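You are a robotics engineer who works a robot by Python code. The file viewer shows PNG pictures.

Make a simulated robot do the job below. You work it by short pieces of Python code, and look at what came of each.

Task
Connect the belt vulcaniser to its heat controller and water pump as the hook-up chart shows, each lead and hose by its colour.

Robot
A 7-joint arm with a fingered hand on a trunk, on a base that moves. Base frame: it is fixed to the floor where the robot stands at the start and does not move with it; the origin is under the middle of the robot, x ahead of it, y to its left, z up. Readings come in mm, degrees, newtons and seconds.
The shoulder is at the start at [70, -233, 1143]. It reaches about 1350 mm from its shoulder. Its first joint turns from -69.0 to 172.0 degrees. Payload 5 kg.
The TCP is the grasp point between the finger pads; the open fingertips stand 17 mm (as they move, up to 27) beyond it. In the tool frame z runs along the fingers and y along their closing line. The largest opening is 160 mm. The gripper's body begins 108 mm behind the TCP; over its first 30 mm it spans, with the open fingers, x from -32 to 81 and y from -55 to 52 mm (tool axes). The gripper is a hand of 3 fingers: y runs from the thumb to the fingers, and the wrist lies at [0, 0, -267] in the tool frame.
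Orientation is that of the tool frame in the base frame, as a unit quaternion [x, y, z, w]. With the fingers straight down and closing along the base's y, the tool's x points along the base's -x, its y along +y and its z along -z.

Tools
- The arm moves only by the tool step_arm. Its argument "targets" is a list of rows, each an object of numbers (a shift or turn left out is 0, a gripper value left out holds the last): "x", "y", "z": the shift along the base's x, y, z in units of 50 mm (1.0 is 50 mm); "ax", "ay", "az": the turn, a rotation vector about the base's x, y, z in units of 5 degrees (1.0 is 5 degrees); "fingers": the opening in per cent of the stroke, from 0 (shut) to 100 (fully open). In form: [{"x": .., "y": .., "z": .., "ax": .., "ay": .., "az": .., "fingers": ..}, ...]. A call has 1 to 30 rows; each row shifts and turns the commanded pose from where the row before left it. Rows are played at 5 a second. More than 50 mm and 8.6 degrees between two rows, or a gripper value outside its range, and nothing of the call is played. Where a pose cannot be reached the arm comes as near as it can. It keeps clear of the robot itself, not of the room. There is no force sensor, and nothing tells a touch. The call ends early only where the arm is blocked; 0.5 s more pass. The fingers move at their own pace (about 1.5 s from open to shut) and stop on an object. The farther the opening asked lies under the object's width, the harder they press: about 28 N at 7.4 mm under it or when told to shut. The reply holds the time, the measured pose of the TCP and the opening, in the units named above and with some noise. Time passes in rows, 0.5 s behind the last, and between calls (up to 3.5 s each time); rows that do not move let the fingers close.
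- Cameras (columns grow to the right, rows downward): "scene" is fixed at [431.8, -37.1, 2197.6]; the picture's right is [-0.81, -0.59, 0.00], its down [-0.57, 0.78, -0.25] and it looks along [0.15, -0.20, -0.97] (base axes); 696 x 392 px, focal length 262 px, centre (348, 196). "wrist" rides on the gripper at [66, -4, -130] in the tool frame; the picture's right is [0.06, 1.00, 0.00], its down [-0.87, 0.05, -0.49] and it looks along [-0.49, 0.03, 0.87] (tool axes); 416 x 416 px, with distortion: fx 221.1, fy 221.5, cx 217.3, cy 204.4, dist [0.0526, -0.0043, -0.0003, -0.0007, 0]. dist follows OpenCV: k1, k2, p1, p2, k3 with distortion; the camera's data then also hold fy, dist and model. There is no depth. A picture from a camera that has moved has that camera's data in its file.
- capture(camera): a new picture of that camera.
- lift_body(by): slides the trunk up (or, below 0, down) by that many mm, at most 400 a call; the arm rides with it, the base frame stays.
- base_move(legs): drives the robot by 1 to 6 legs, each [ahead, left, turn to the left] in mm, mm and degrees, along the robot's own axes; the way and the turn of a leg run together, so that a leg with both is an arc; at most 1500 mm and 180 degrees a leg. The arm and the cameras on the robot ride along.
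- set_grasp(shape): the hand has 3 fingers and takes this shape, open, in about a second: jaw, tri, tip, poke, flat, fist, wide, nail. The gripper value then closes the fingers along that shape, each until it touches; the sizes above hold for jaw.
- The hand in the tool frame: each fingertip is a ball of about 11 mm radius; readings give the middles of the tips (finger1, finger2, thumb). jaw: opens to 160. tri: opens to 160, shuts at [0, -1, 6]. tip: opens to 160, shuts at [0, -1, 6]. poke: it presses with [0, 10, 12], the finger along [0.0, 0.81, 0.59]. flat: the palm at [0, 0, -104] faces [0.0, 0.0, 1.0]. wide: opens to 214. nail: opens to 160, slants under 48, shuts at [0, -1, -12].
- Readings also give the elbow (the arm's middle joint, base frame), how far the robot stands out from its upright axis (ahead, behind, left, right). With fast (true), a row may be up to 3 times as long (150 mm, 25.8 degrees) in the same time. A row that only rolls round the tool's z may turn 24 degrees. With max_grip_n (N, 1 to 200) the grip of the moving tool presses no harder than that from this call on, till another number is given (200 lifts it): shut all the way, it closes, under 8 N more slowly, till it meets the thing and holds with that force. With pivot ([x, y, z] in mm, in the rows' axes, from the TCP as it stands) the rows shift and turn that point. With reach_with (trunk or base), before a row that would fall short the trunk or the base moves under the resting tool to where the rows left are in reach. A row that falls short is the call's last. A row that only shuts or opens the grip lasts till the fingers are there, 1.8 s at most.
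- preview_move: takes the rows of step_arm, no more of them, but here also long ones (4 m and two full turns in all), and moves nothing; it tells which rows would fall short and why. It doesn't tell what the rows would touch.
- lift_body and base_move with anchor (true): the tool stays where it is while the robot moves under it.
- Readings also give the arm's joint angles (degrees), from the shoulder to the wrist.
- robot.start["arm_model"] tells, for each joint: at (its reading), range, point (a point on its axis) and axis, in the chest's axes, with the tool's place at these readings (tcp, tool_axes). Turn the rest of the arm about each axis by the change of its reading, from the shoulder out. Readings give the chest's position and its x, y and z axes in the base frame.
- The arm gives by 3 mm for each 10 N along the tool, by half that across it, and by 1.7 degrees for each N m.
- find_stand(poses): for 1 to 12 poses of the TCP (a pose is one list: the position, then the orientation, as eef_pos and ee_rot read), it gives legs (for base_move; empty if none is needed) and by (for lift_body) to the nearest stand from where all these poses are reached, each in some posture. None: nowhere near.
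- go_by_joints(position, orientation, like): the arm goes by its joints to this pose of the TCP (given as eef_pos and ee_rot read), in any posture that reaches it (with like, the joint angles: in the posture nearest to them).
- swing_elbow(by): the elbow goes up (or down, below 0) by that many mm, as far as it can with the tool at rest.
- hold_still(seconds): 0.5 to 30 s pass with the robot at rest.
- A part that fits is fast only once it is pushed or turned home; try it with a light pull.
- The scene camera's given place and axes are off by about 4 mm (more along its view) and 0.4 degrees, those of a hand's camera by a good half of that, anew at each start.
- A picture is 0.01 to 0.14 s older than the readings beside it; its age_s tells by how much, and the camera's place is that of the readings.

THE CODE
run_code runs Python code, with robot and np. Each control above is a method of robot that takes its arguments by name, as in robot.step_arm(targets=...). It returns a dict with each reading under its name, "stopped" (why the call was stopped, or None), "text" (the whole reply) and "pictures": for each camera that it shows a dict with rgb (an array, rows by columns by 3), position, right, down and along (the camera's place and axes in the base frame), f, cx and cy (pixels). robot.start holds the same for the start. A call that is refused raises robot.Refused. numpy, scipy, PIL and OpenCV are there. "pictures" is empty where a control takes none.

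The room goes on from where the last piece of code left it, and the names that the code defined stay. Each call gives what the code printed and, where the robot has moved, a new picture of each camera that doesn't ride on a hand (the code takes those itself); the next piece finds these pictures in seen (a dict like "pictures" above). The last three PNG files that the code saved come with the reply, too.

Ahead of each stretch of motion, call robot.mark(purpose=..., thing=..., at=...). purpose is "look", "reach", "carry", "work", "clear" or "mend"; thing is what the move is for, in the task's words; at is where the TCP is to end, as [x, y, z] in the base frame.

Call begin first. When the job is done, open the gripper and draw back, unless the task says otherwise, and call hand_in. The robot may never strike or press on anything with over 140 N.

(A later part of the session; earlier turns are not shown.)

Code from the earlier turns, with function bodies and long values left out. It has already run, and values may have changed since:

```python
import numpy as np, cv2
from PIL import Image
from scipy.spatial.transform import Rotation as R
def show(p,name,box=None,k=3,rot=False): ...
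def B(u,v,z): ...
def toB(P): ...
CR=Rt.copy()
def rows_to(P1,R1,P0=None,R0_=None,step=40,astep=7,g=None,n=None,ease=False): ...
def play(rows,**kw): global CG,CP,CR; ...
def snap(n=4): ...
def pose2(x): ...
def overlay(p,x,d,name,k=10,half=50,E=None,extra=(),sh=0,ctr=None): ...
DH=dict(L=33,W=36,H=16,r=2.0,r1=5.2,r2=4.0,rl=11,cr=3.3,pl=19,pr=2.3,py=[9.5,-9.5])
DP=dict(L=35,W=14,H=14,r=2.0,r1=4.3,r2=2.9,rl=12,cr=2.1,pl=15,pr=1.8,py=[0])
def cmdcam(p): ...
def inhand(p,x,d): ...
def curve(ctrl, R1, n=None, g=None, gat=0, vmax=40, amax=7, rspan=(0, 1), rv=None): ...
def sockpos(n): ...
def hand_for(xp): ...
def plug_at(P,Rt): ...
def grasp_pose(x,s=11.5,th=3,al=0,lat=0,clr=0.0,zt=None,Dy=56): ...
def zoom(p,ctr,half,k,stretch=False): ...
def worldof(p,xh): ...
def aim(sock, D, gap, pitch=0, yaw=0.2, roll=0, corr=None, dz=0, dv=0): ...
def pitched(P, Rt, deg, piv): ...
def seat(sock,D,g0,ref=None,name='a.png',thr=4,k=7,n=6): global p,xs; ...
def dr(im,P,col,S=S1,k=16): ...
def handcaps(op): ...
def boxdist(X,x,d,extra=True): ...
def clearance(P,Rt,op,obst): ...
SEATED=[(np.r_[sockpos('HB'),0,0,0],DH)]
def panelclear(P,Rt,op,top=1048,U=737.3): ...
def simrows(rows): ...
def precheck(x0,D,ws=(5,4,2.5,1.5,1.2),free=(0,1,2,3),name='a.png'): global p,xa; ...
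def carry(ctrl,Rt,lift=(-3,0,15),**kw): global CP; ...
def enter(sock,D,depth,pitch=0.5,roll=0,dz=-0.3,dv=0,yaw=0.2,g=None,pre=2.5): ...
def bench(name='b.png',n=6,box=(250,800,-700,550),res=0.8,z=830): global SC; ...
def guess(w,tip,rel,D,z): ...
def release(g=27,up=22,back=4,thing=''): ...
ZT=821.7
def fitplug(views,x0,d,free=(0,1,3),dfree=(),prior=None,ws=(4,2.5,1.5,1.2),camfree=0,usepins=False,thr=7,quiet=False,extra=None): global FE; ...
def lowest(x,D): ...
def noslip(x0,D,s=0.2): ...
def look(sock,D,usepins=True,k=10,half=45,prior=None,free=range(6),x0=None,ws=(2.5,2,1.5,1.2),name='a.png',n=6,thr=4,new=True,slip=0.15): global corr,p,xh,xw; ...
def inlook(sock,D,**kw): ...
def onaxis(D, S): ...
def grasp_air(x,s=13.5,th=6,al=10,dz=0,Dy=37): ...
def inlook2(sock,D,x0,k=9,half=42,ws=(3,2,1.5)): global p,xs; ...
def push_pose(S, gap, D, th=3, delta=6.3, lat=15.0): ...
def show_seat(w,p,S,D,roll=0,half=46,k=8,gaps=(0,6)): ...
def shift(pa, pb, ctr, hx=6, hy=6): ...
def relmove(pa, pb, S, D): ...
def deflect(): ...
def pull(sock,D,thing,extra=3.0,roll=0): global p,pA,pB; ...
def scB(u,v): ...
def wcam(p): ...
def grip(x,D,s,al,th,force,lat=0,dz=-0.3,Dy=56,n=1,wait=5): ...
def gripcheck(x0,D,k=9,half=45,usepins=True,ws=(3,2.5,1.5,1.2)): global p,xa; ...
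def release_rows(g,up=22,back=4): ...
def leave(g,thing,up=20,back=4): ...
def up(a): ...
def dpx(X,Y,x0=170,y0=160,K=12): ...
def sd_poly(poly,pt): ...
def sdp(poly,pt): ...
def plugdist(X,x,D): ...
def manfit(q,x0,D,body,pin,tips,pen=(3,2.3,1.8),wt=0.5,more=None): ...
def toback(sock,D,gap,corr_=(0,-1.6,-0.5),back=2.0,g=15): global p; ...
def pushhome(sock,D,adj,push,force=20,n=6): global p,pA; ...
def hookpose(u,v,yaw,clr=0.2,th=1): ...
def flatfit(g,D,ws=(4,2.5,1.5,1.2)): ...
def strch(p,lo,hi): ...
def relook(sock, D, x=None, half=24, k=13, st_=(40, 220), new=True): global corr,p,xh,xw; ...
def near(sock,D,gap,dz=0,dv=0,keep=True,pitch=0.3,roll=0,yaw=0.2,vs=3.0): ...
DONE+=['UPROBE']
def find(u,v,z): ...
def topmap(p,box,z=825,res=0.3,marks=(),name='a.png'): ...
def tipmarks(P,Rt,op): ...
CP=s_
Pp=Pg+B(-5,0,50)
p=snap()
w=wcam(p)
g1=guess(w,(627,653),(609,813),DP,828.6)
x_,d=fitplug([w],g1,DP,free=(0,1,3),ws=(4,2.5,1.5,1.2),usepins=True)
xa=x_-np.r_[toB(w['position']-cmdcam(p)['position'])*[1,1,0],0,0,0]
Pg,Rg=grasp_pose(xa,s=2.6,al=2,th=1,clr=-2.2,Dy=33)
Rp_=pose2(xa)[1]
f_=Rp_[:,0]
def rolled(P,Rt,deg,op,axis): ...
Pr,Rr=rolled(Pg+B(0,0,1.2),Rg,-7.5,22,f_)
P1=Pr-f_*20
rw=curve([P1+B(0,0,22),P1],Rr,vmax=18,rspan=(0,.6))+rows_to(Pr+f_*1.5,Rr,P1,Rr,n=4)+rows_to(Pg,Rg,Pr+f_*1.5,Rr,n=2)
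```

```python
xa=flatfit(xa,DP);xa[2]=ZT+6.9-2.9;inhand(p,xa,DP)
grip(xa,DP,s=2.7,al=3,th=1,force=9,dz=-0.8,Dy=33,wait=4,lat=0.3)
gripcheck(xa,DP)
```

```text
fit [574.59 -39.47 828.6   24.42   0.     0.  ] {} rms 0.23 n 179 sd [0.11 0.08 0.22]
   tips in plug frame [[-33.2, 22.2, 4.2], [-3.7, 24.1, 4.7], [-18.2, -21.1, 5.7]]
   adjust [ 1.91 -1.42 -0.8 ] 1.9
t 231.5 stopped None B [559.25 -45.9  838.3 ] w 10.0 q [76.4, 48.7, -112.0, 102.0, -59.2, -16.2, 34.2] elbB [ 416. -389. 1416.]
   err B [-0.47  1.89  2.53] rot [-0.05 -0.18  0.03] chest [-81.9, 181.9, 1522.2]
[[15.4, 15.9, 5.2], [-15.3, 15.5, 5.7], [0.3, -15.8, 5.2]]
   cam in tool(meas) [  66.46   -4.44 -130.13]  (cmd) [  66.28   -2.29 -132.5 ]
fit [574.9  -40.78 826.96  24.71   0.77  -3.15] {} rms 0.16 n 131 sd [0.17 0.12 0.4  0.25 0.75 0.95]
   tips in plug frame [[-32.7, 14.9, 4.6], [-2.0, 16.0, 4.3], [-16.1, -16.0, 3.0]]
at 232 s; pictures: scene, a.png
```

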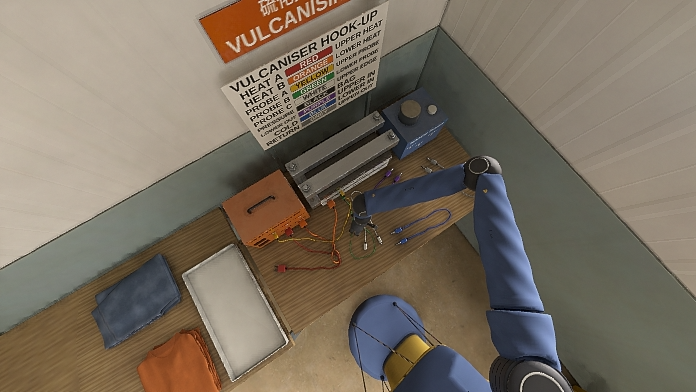

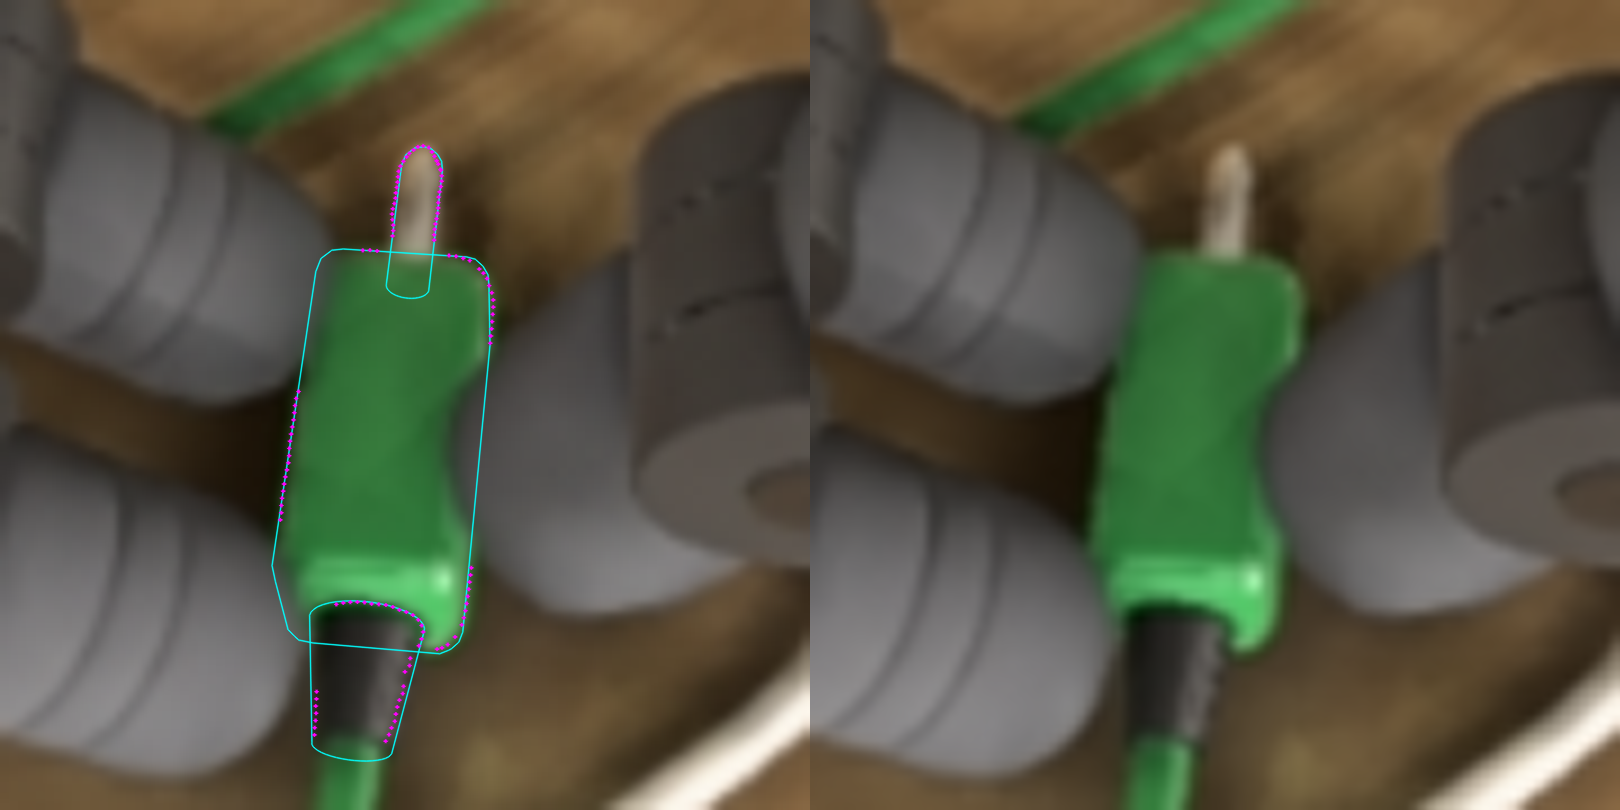

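```python
pg=p
Pt,Rt=aim('PB',DP,7,pitch=0.0,dz=-0.5,dv=-1.0)
robot.mark(purpose='carry',thing='green lead plug to PROBE B',at=Pt.tolist())
r=play(carry([CP+B(-6,4,50),CP+B(-12,18,90)],CR,vmax=25,lift=(0,0,14)));print(r['fingertips'])
def samecheck(pg,name='a.png',half=50,k=8):
    global p
    p=snap(5);c=(214,200);Image.fromarray(np.hstack([zoom(pg,c,half,k),zoom(p,c,half,k)])).save(name)
samecheck(pg);show(p,'c.png',rot=True,k=2)
```

```text
t 233.4 stopped None B [545.07 -26.89 927.8 ] w 8.8 q [82.2, 50.3, -109.7, 110.2, -66.6, -14.5, 41.3] elbB [ 413. -403. 1460.]
   err B [-2.65  2.89  2.03] rot [-0.05 -0.18 -0.08] chest [-81.8, 182.8, 1523.2]
[[15.2, 15.6, 7.3], [-15.3, 15.5, 5.7], [0.1, -15.7, 5.5]]
   cam in tool(meas) [  67.23   -5.29 -130.44]  (cmd) [  68.54   -1.11 -132.34]
at 233 s; pictures: scene, a.png, c.png
```

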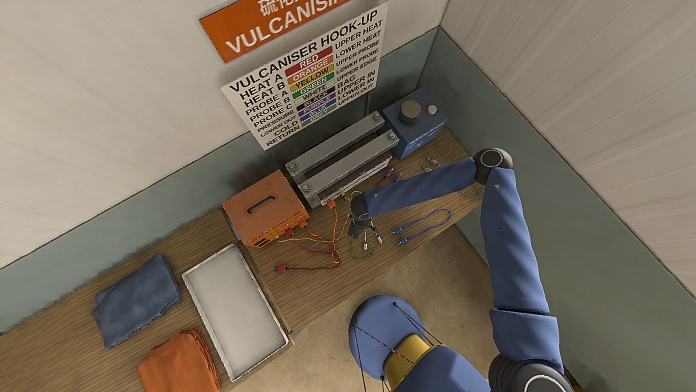

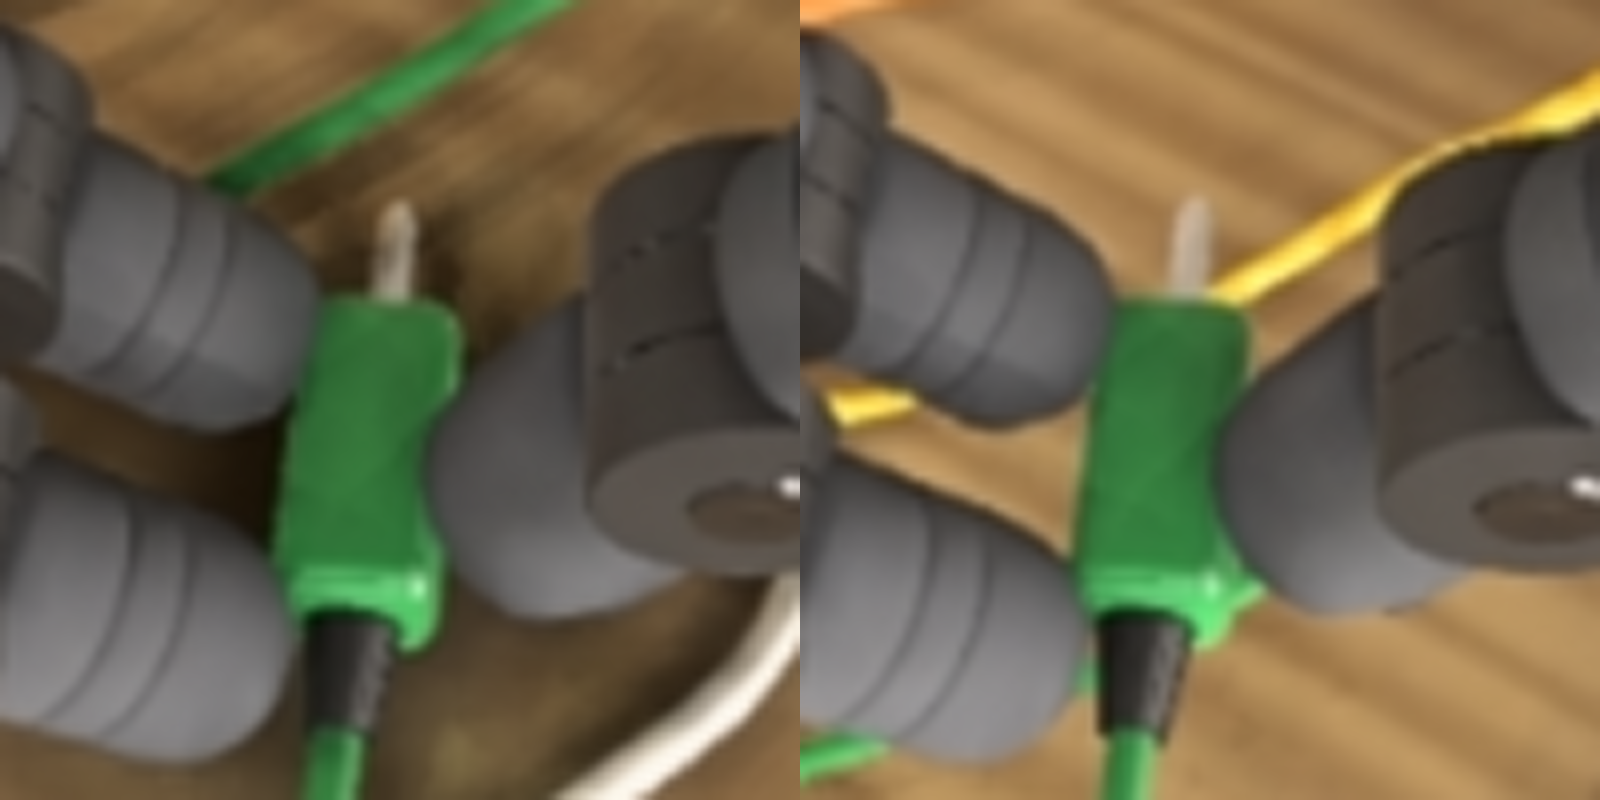

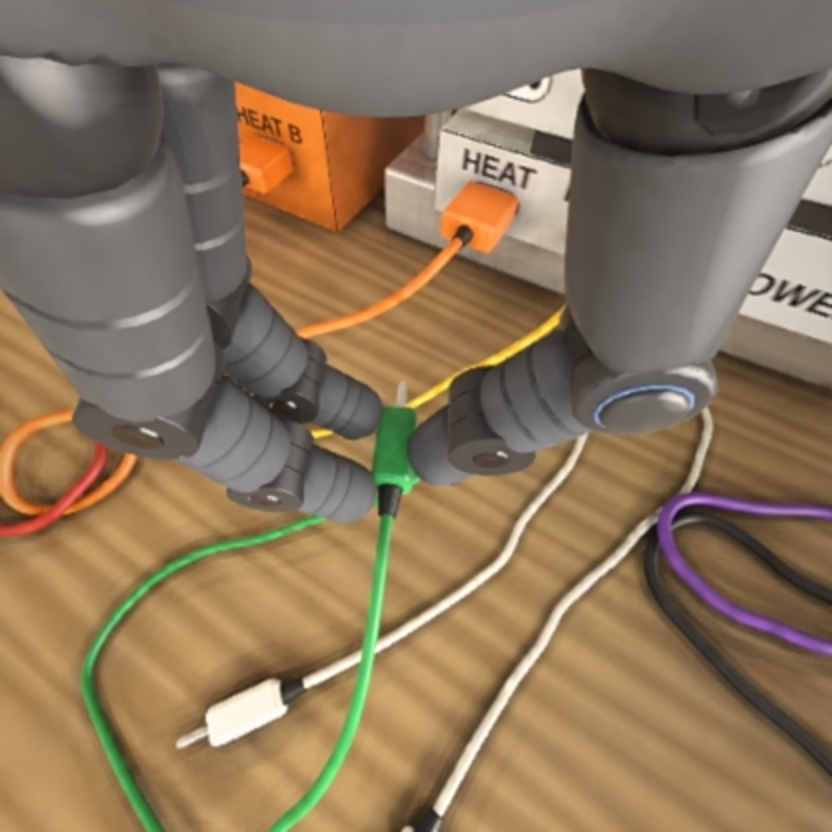

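```python
r=play(curve([CP+B(0,30,55),Pt+B(-130,-50,22),Pt+B(-45,0,0),Pt],Rt,vmax=32));print(r['fingertips'])
samecheck(pg,'d.png')
look('PB',DP,new=False)
show(p,'c.png',rot=True,k=2)
```

```text
t 236.9 stopped None B [698.19 256.87 949.7 ] w 8.7 q [81.9, 20.5, -102.8, 77.6, -70.1, -3.5, 65.0] elbB [ 514. -130. 1441.]
   err B [-1.32  1.55  1.31] rot [-0.07  0.04  0.05] chest [-79.2, 185.7, 1525.2]
[[15.2, 15.6, 7.3], [-15.3, 15.5, 5.7], [0.1, -15.7, 5.0]]
   cam in tool(meas) [  64.99   -4.57 -129.81]  (cmd) [  66.12   -2.79 -131.1 ]
fit [716.09 256.18 938.74   0.15  -0.6    5.97] {} rms 0.13 n 118 sd [0.2  0.12 0.38 0.27 1.09 1.3 ]
   tips in plug frame [[-32.5, 14.6, 1.3], [-2.1, 16.1, 3.2], [-15.9, -15.7, 5.3]]
   moved in hand [-0.02  0.27 -0.63 -0.05 -0.6   5.97] tip [-0.02  0.26 -0.77]
plane [737.64  -3.4 ] chi 0.35
   holes seen ['PB'] [-0.22  0.32 -0.21  0.05  0.05  0.03]
   world plug [715.29 257.75 939.55   0.23  -0.68   5.96] tip-sock [-7.88  0.87 -0.47] face-sock [-21.48   0.81  -0.31]
at 237 s; pictures: scene, d.png, a.png, c.png
```

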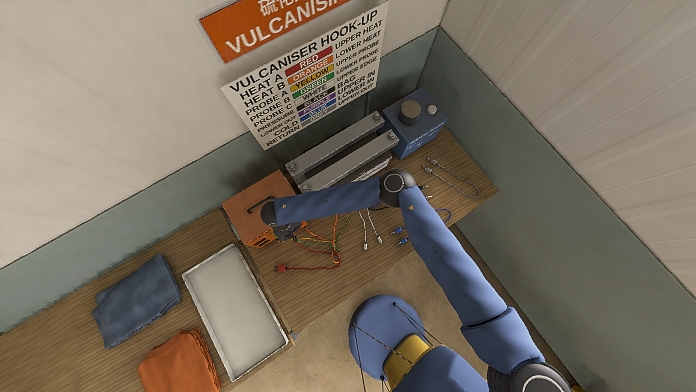

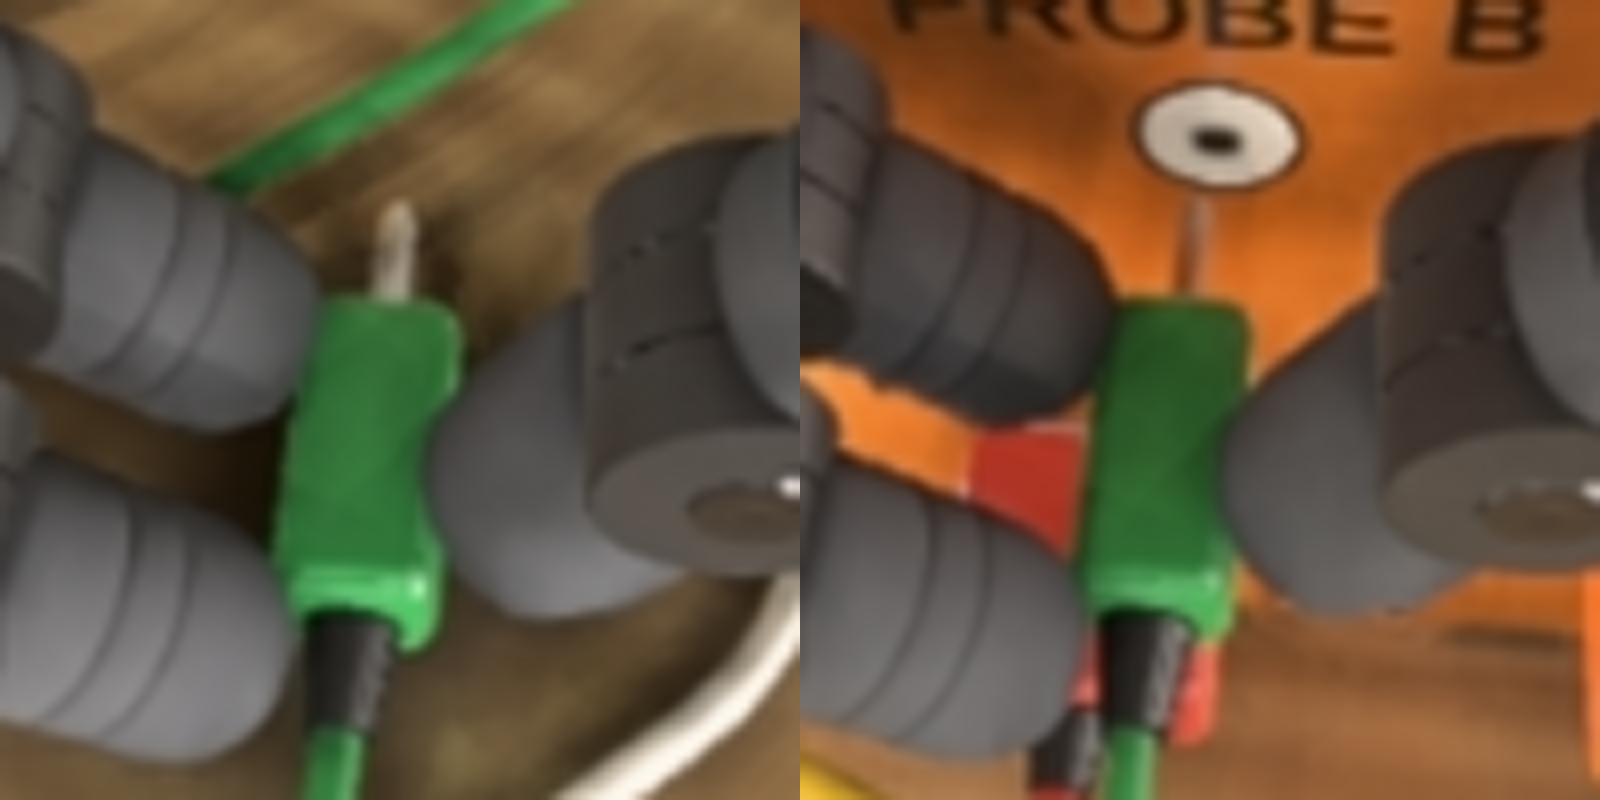

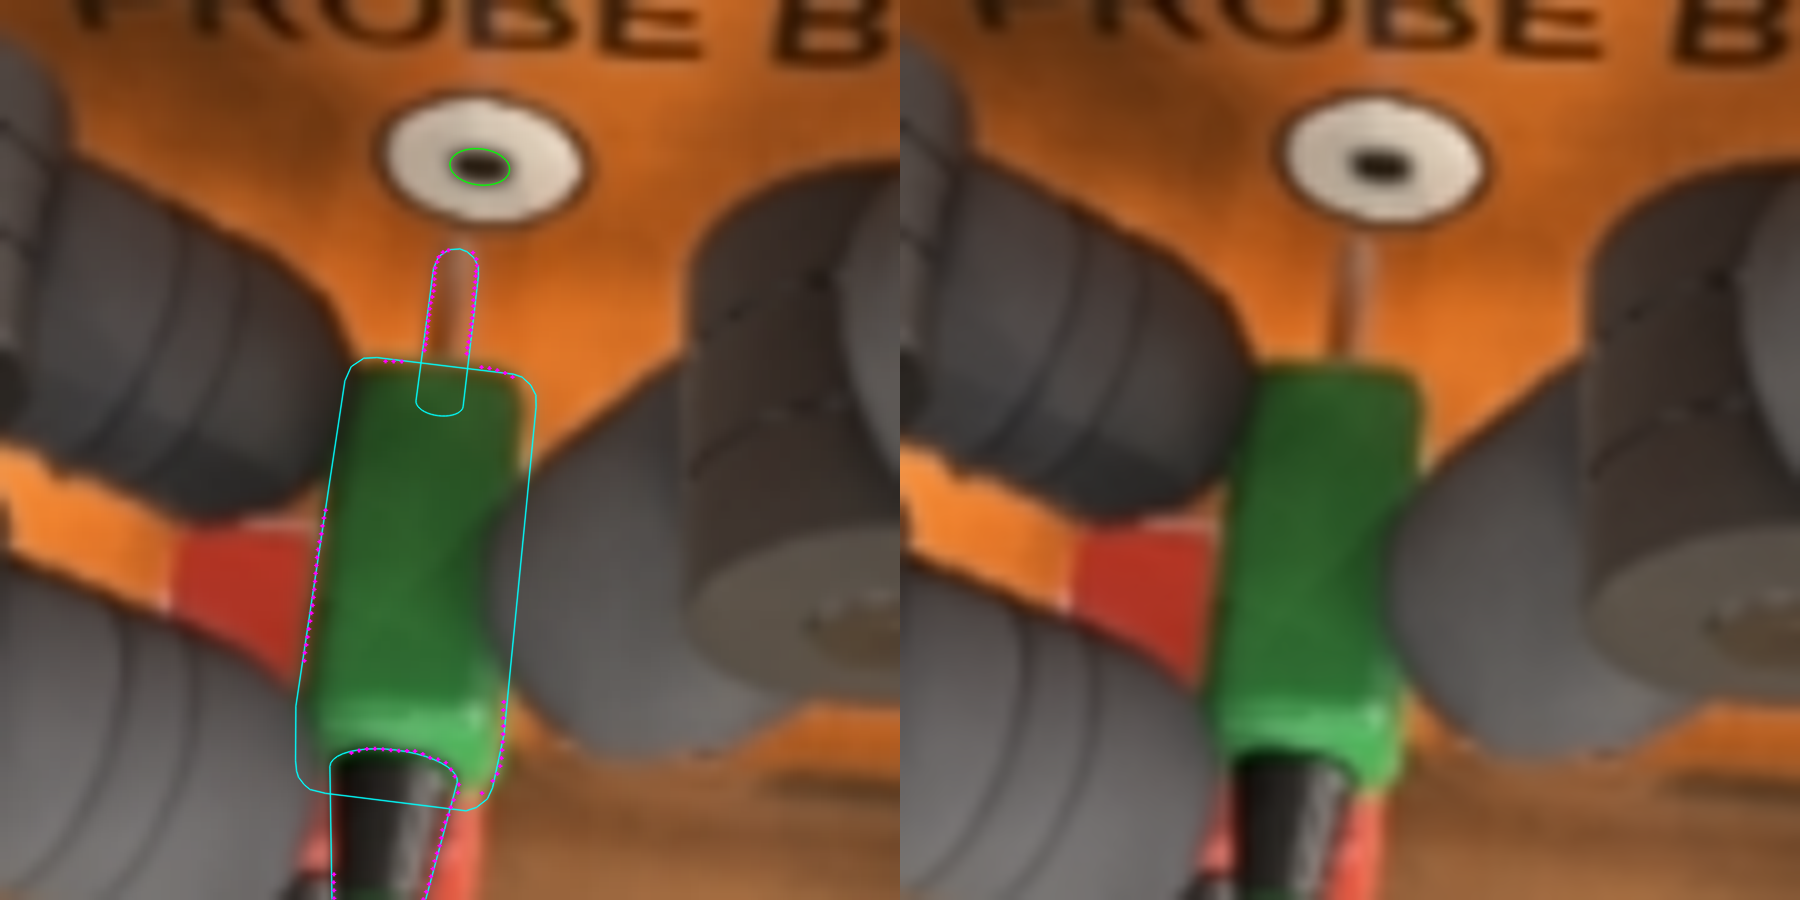

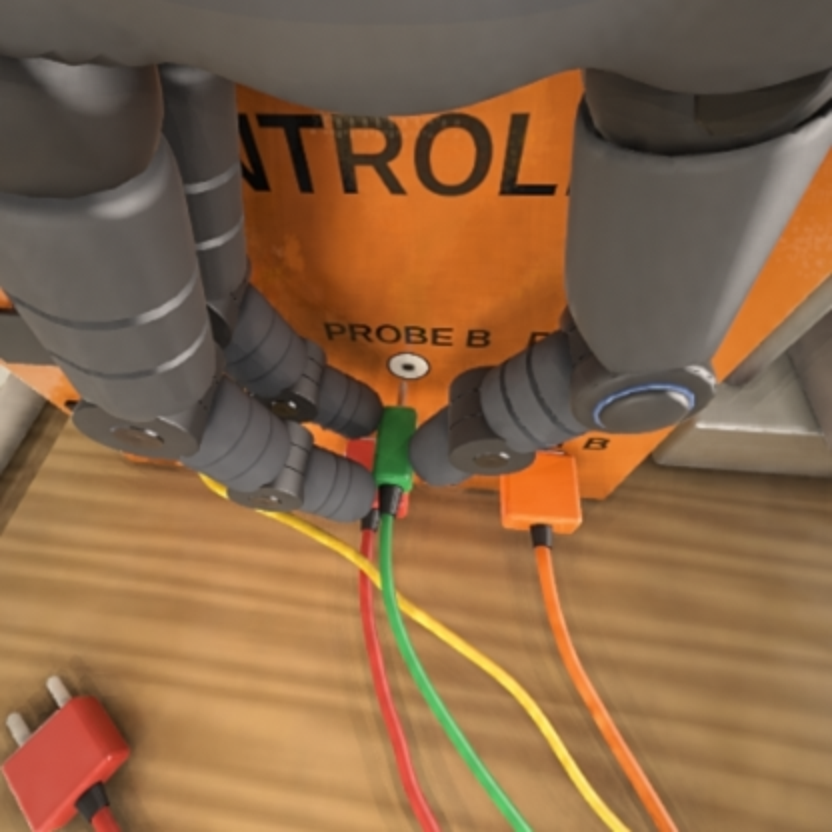

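```python
xp=plug_at(p['cp'],p['cr']);relook('PB',DP,xp+[0,0.3,0.0,0,0,0],new=False)
robot.mark(purpose='work',thing='green lead plug into PROBE B',at=(CP+B(15,0,0)).tolist())
near('PB',DP,1.2,dz=0.3)
relook('PB',DP)
```

```text
plane [737.64  -3.4 ] chi 0.35
   holes ['PB'] corr [-0.8   1.57  0.81] tip-sock [-7.87  0.91  0.31] [ 0.28 -0.08 -0.01]
   move [ 6.67 -0.89 -0.02]
t 238.0 stopped None B [705.32 258.08 950.  ] w 8.7 q [81.9, 20.2, -102.8, 76.5, -70.1, -3.2, 64.2] elbB [ 516. -125. 1440.]
   err B [-0.86  3.65  1.64] rot [-0.04 -0.07  0.04] chest [-79.9, 184.5, 1523.0]
[[15.2, 15.6, 7.3], [-15.3, 15.5, 5.7], [0.1, -15.7, 5.0]]
   cam in tool(meas) [  66.09   -5.67 -128.51]  (cmd) [  66.89   -1.85 -129.87]
   holes [] corr [-0.52  2.89  0.69] tip-sock [-0.92  1.34  0.18] [0.28 0.03 0.  ]
at 238 s; pictures: scene, a.png
```

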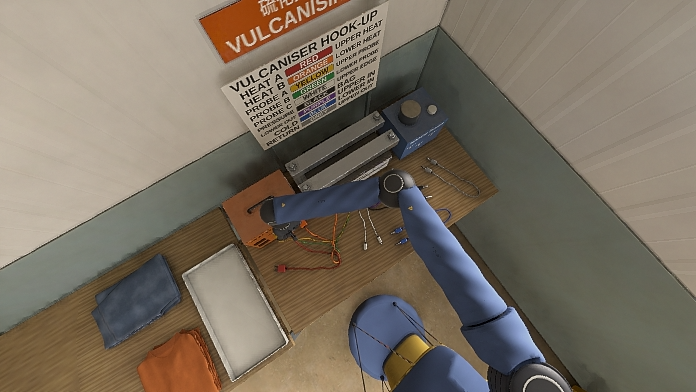

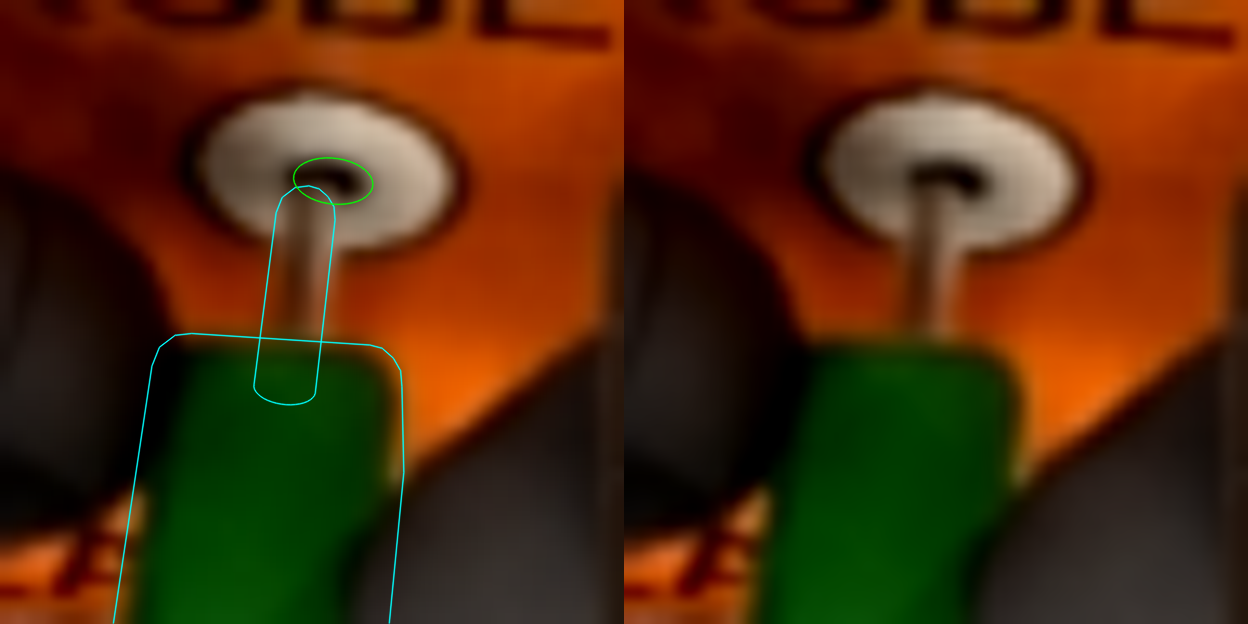

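```python
r=play(rows_to(CP+B(3,-0.4,0.1),CR,n=2)+rows_to(CP+B(6.5,0,0),CR,n=3));print(r['fingertips'])
inlook2('PB',DP,[*(sockpos('PB')+[-7,0,0]),0.2,0.3,1]);print(deflect())
```

```text
t 239.3 stopped None B [712.98 255.11 950.  ] w 8.9 q [82.0, 19.9, -102.8, 75.1, -70.0, -2.6, 63.0] elbB [ 520. -121. 1440.]
   err B [-2.7   1.07  1.54] rot [-0.07  0.04  0.18] chest [-81.4, 185.8, 1523.9]
[[15.2, 15.6, 7.3], [-15.3, 15.5, 5.7], [-0.3, -14.8, 5.2]]
   cam in tool(meas) [  66.78   -4.17 -129.5 ]  (cmd) [  69.28   -2.93 -131.05]
fit [731.63 256.87 939.02   0.35   7.83   2.34] {} rms 0.21 n 89 sd [0.35 0.14 0.31 0.4  1.83 1.25]
   holes [] face-sock [-5.14 -0.06 -0.84]
   tips [[-33.6, 13.6, 9.1], [-3.2, 14.8, 6.7], [-16.8, -16.1, 7.4]]
-2.5198404849334284
at 239 s; pictures: scene, a.png
```

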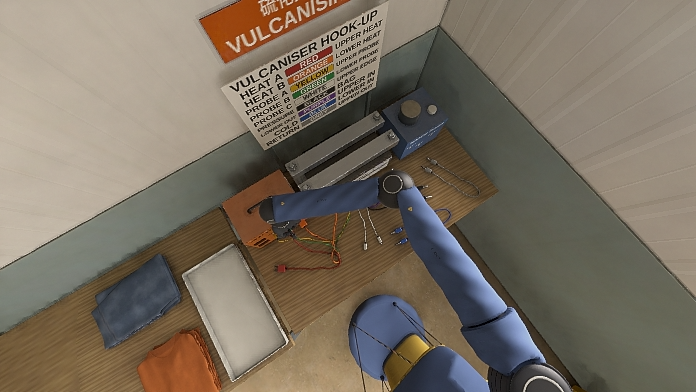

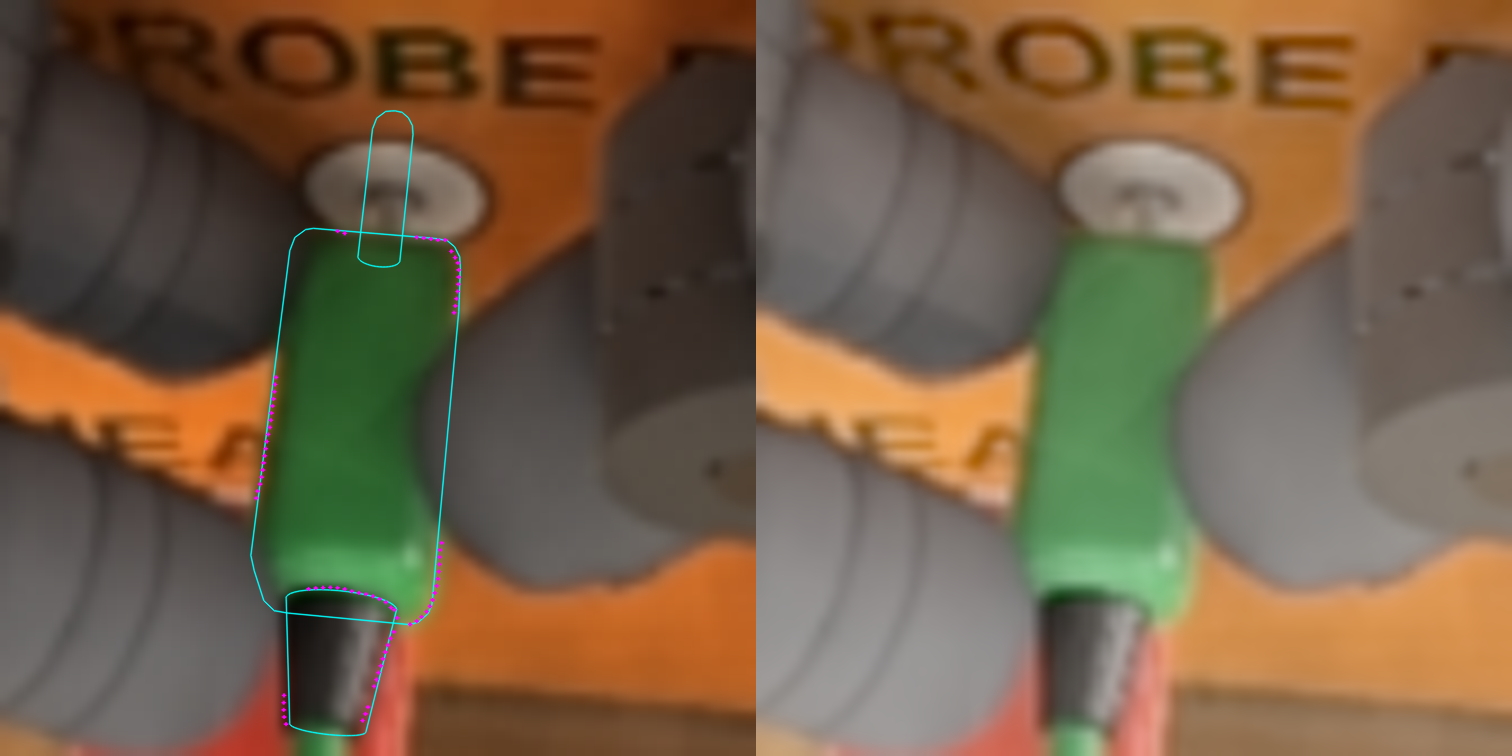

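```python
S=sockpos('PB');Pq,Rq=push_pose(S,6.5,DP)
robot.mark(purpose='work',thing='green lead plug home in PROBE B',at=(Pq+B(8,0,0)).tolist())
toback('PB',DP,6.5,corr_=(2.0,-2.6,-2.0))
```

```text
t 241.7 stopped None B [686.85 253.21 943.3 ] w 23.1 q [84.4, 19.5, -108.3, 81.0, -68.2, -5.2, 43.5] elbB [ 517. -121. 1462.]
   err B [-0.76  2.87  0.37] rot [0.21 0.07 0.04] chest [-79.6, 184.8, 1524.0]
   cam in tool(meas) [  66.2    -4.86 -129.85]  (cmd) [  65.55   -2.53 -130.18]
fit [730.88 257.48 939.22   0.24   3.69   6.34] {} rms 0.22 n 167 sd [0.52 0.14 0.34 0.46 1.4  0.88]
   holes [] face-sock [-5.89  0.54 -0.64]
   tips [[-68.2, 8.4, 0.9], [-41.9, 23.1, 0.8], [-32.1, -25.3, 2.0]]
at 242 s; pictures: scene, a.png
```

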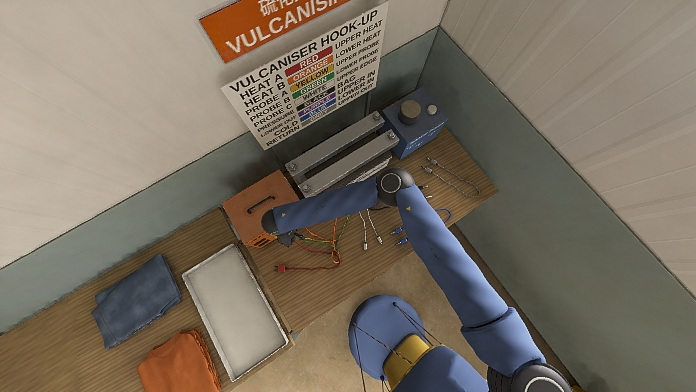

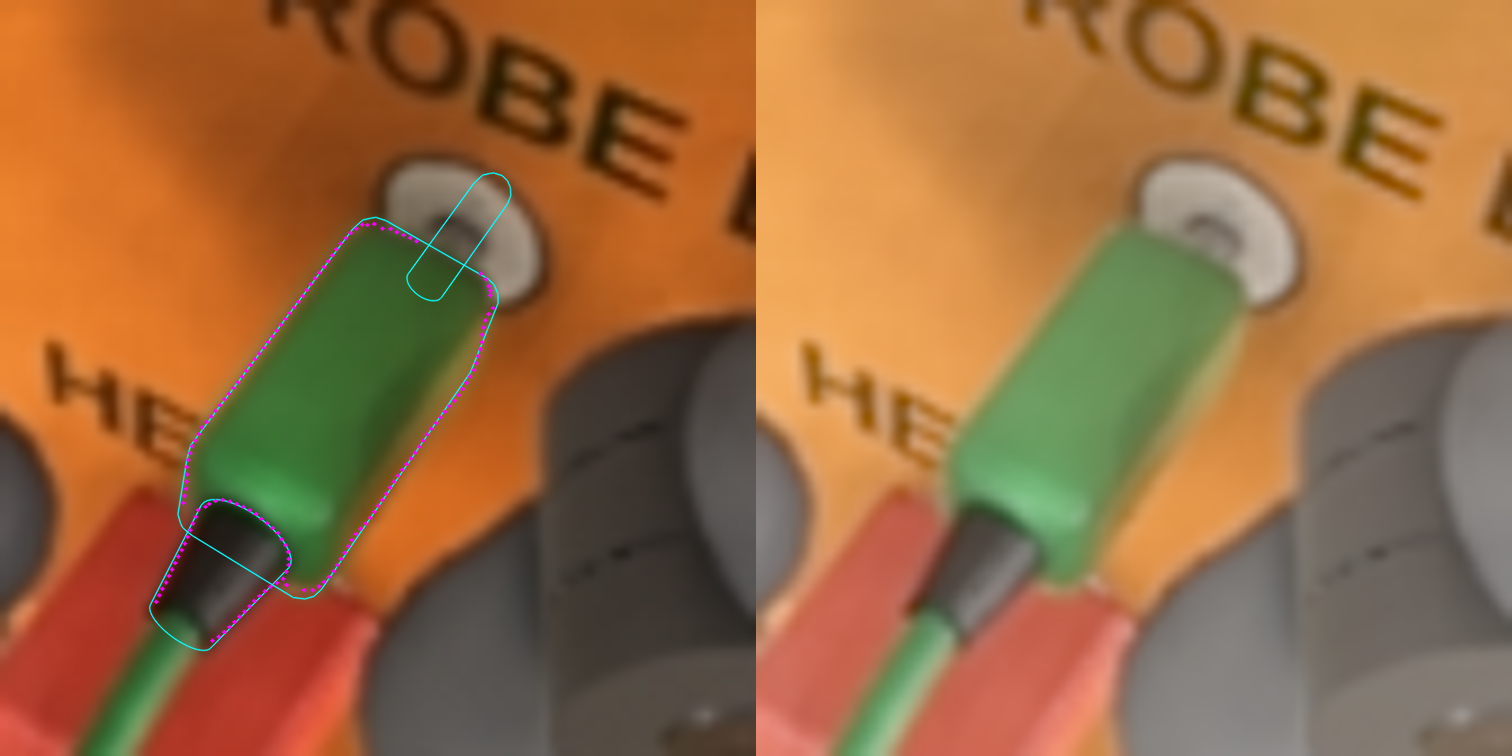

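```python
pushhome('PB',DP,(0.3,-0.8,0),16,n=7)
```

```text
t 243.5 stopped None B [688.38 251.44 944.3 ] w 0.0 q [84.4, 19.6, -108.3, 80.9, -68.1, -5.1, 43.3] elbB [ 520. -122. 1460.]
   err B [0.47 1.9  1.37] rot [0.21 0.07 0.04] chest [-79.4, 185.0, 1524.0]
[[15.3, 6.4, 5.8], [-15.6, 11.1, 7.3], [-0.4, -9.3, 3.3]]
t 245.2 stopped None B [695.77 251.68 943.4 ] w 0.0 q [84.3, 18.8, -108.3, 78.7, -68.3, -4.0, 41.6] elbB [ 520. -113. 1459.]
   err B [-8.14  2.14  0.47] rot [0.06 0.38 0.37] chest [-82.4, 186.2, 1524.6]
[[15.3, 6.4, 5.8], [-15.3, 11.9, 7.1], [-0.7, -8.6, 4.3]]
   cam in tool(meas) [  66.9    -4.4  -129.45]  (cmd) [  72.23    0.4  -130.66]
plane [737.66  -3.35] chi 0.35
   deflect -6.871421468251739 ['PC']
   panel moved 7.39 plug moved 12.22 plug toward panel 4.83
at 245 s; pictures: scene, a.png
```

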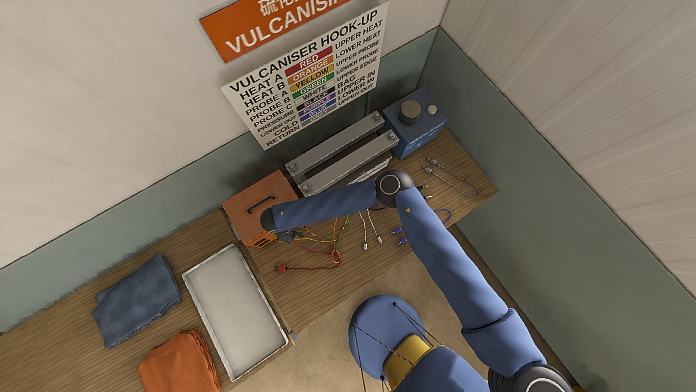

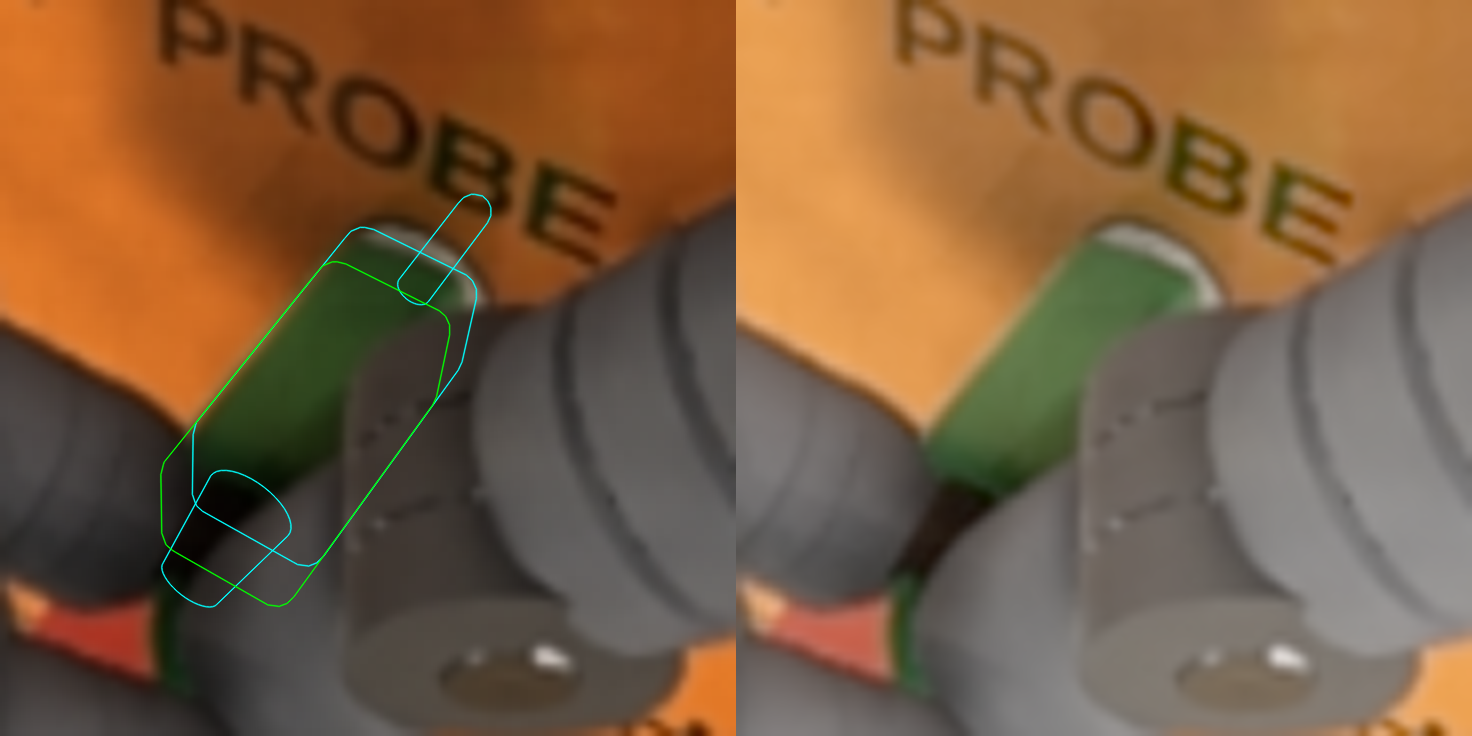

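```python
pull('PB',DP,'green lead plug in PROBE B',extra=3.5)
bench(box=(300,800,-250,500),res=0.5,n=8)
```

```text
t 246.3 stopped None B [693.09 252.26 944.7 ] w 0.0 q [84.4, 19.2, -108.1, 79.9, -68.5, -4.9, 42.8] elbB [ 523. -116. 1461.]
   err B [-0.45  2.72  1.77] rot [-0.04  0.08  0.03] chest [-78.4, 185.9, 1524.4]
   cam in tool(meas) [  65.82   -3.   -128.3 ]  (cmd) [  64.6    -0.49 -130.19]
plane [737.66  -3.34] chi 0.35
   panel moved 1.2 plug moved 1.65 plug toward panel 0.45
   deflection now 0.1
at 246 s; pictures: scene, a.png, b.png
```

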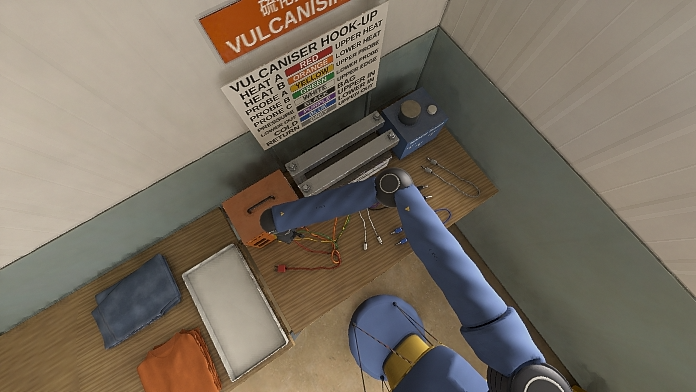

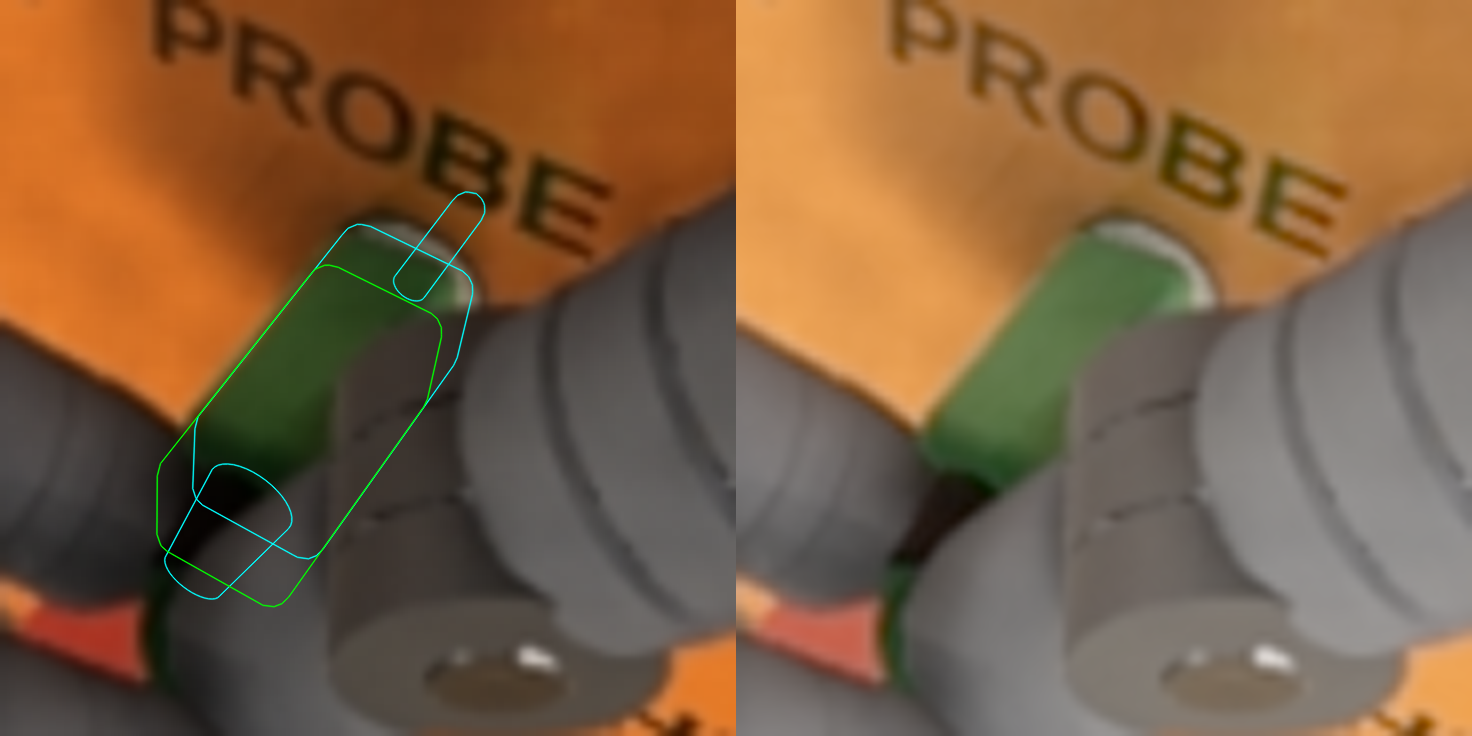

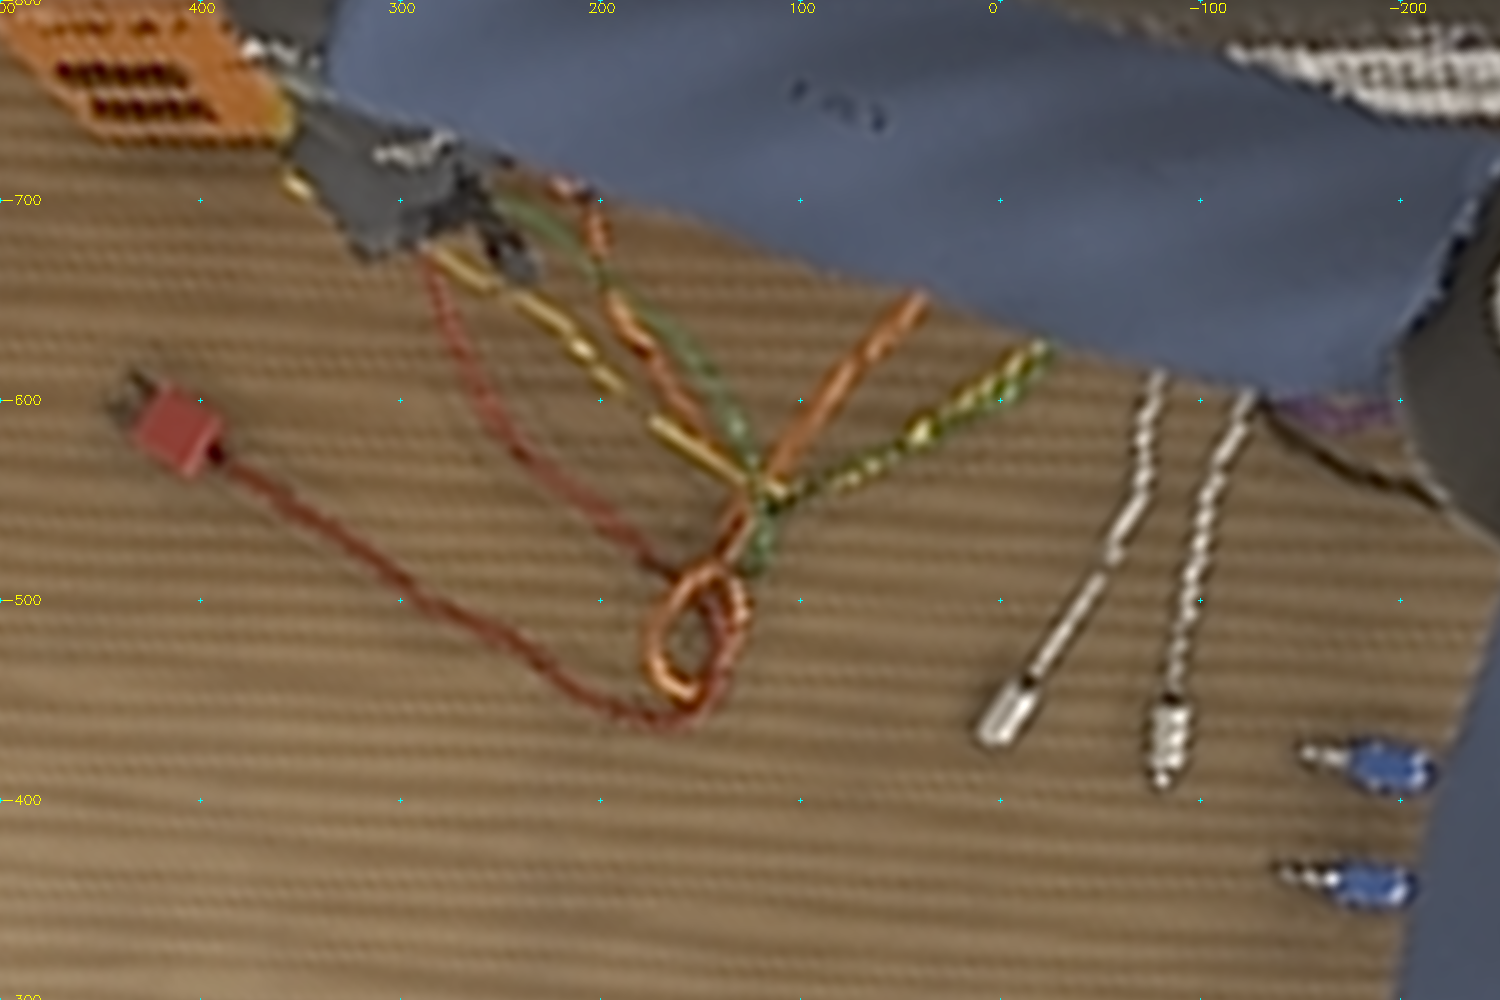

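```python
DONE+=['PB'];SEATED.append((np.r_[sockpos('PB'),0,0,0],DP))
r=leave(15,'green lead plug in PROBE B',up=22,back=4)
g1=np.array([596,418,830.5,56,0,0.]);Pg,Rg=grasp_pose(g1,s=15.3,al=8,th=3,clr=-0.5);Pp=Pg+B(0,0,36)
robot.mark(purpose='reach',thing='other red lead plug',at=Pg.tolist())
r=play(curve([CP+B(-70,10,15),Pp+B(0,-20,80),Pp],Rg,g=27,gat=2))
p=snap();w=wcam(p)
xr,d=fitplug([w],g1,DH,free=(0,1,3),ws=(8,6,4,2.5,1.5,1.2),usepins=True);overlay(w,xr,DH,'a.png',6,70,FE[0][0])
```

```text
t 248.1 stopped None B [687.07 251.79 964.2 ] w 23.7 q [85.5, 19.8, -107.3, 82.0, -70.0, -4.8, 44.2] elbB [ 524. -121. 1472.]
   err B [-2.47  2.25 -0.73] rot [ 0.01 -0.03  0.03] chest [-79.0, 185.4, 1524.3]
t 250.2 stopped None B [579.32 396.03 873.6 ] w 42.5 q [81.0, 7.2, -112.8, 80.0, -62.2, -6.5, 20.1] elbB [ 514.   -0. 1423.]
   err B [-2.58  0.8  -1.37] rot [ 0.2   0.1  -0.12] chest [-79.8, 186.0, 1521.9]
   cam in tool(meas) [  66.35   -3.36 -129.47]  (cmd) [  67.15   -0.9  -127.98]
fit [597.18 414.63 830.5   55.69   0.     0.  ] {} rms 0.16 n 301 sd [0.06 0.06 0.14]
at 250 s; pictures: scene, a.png
```

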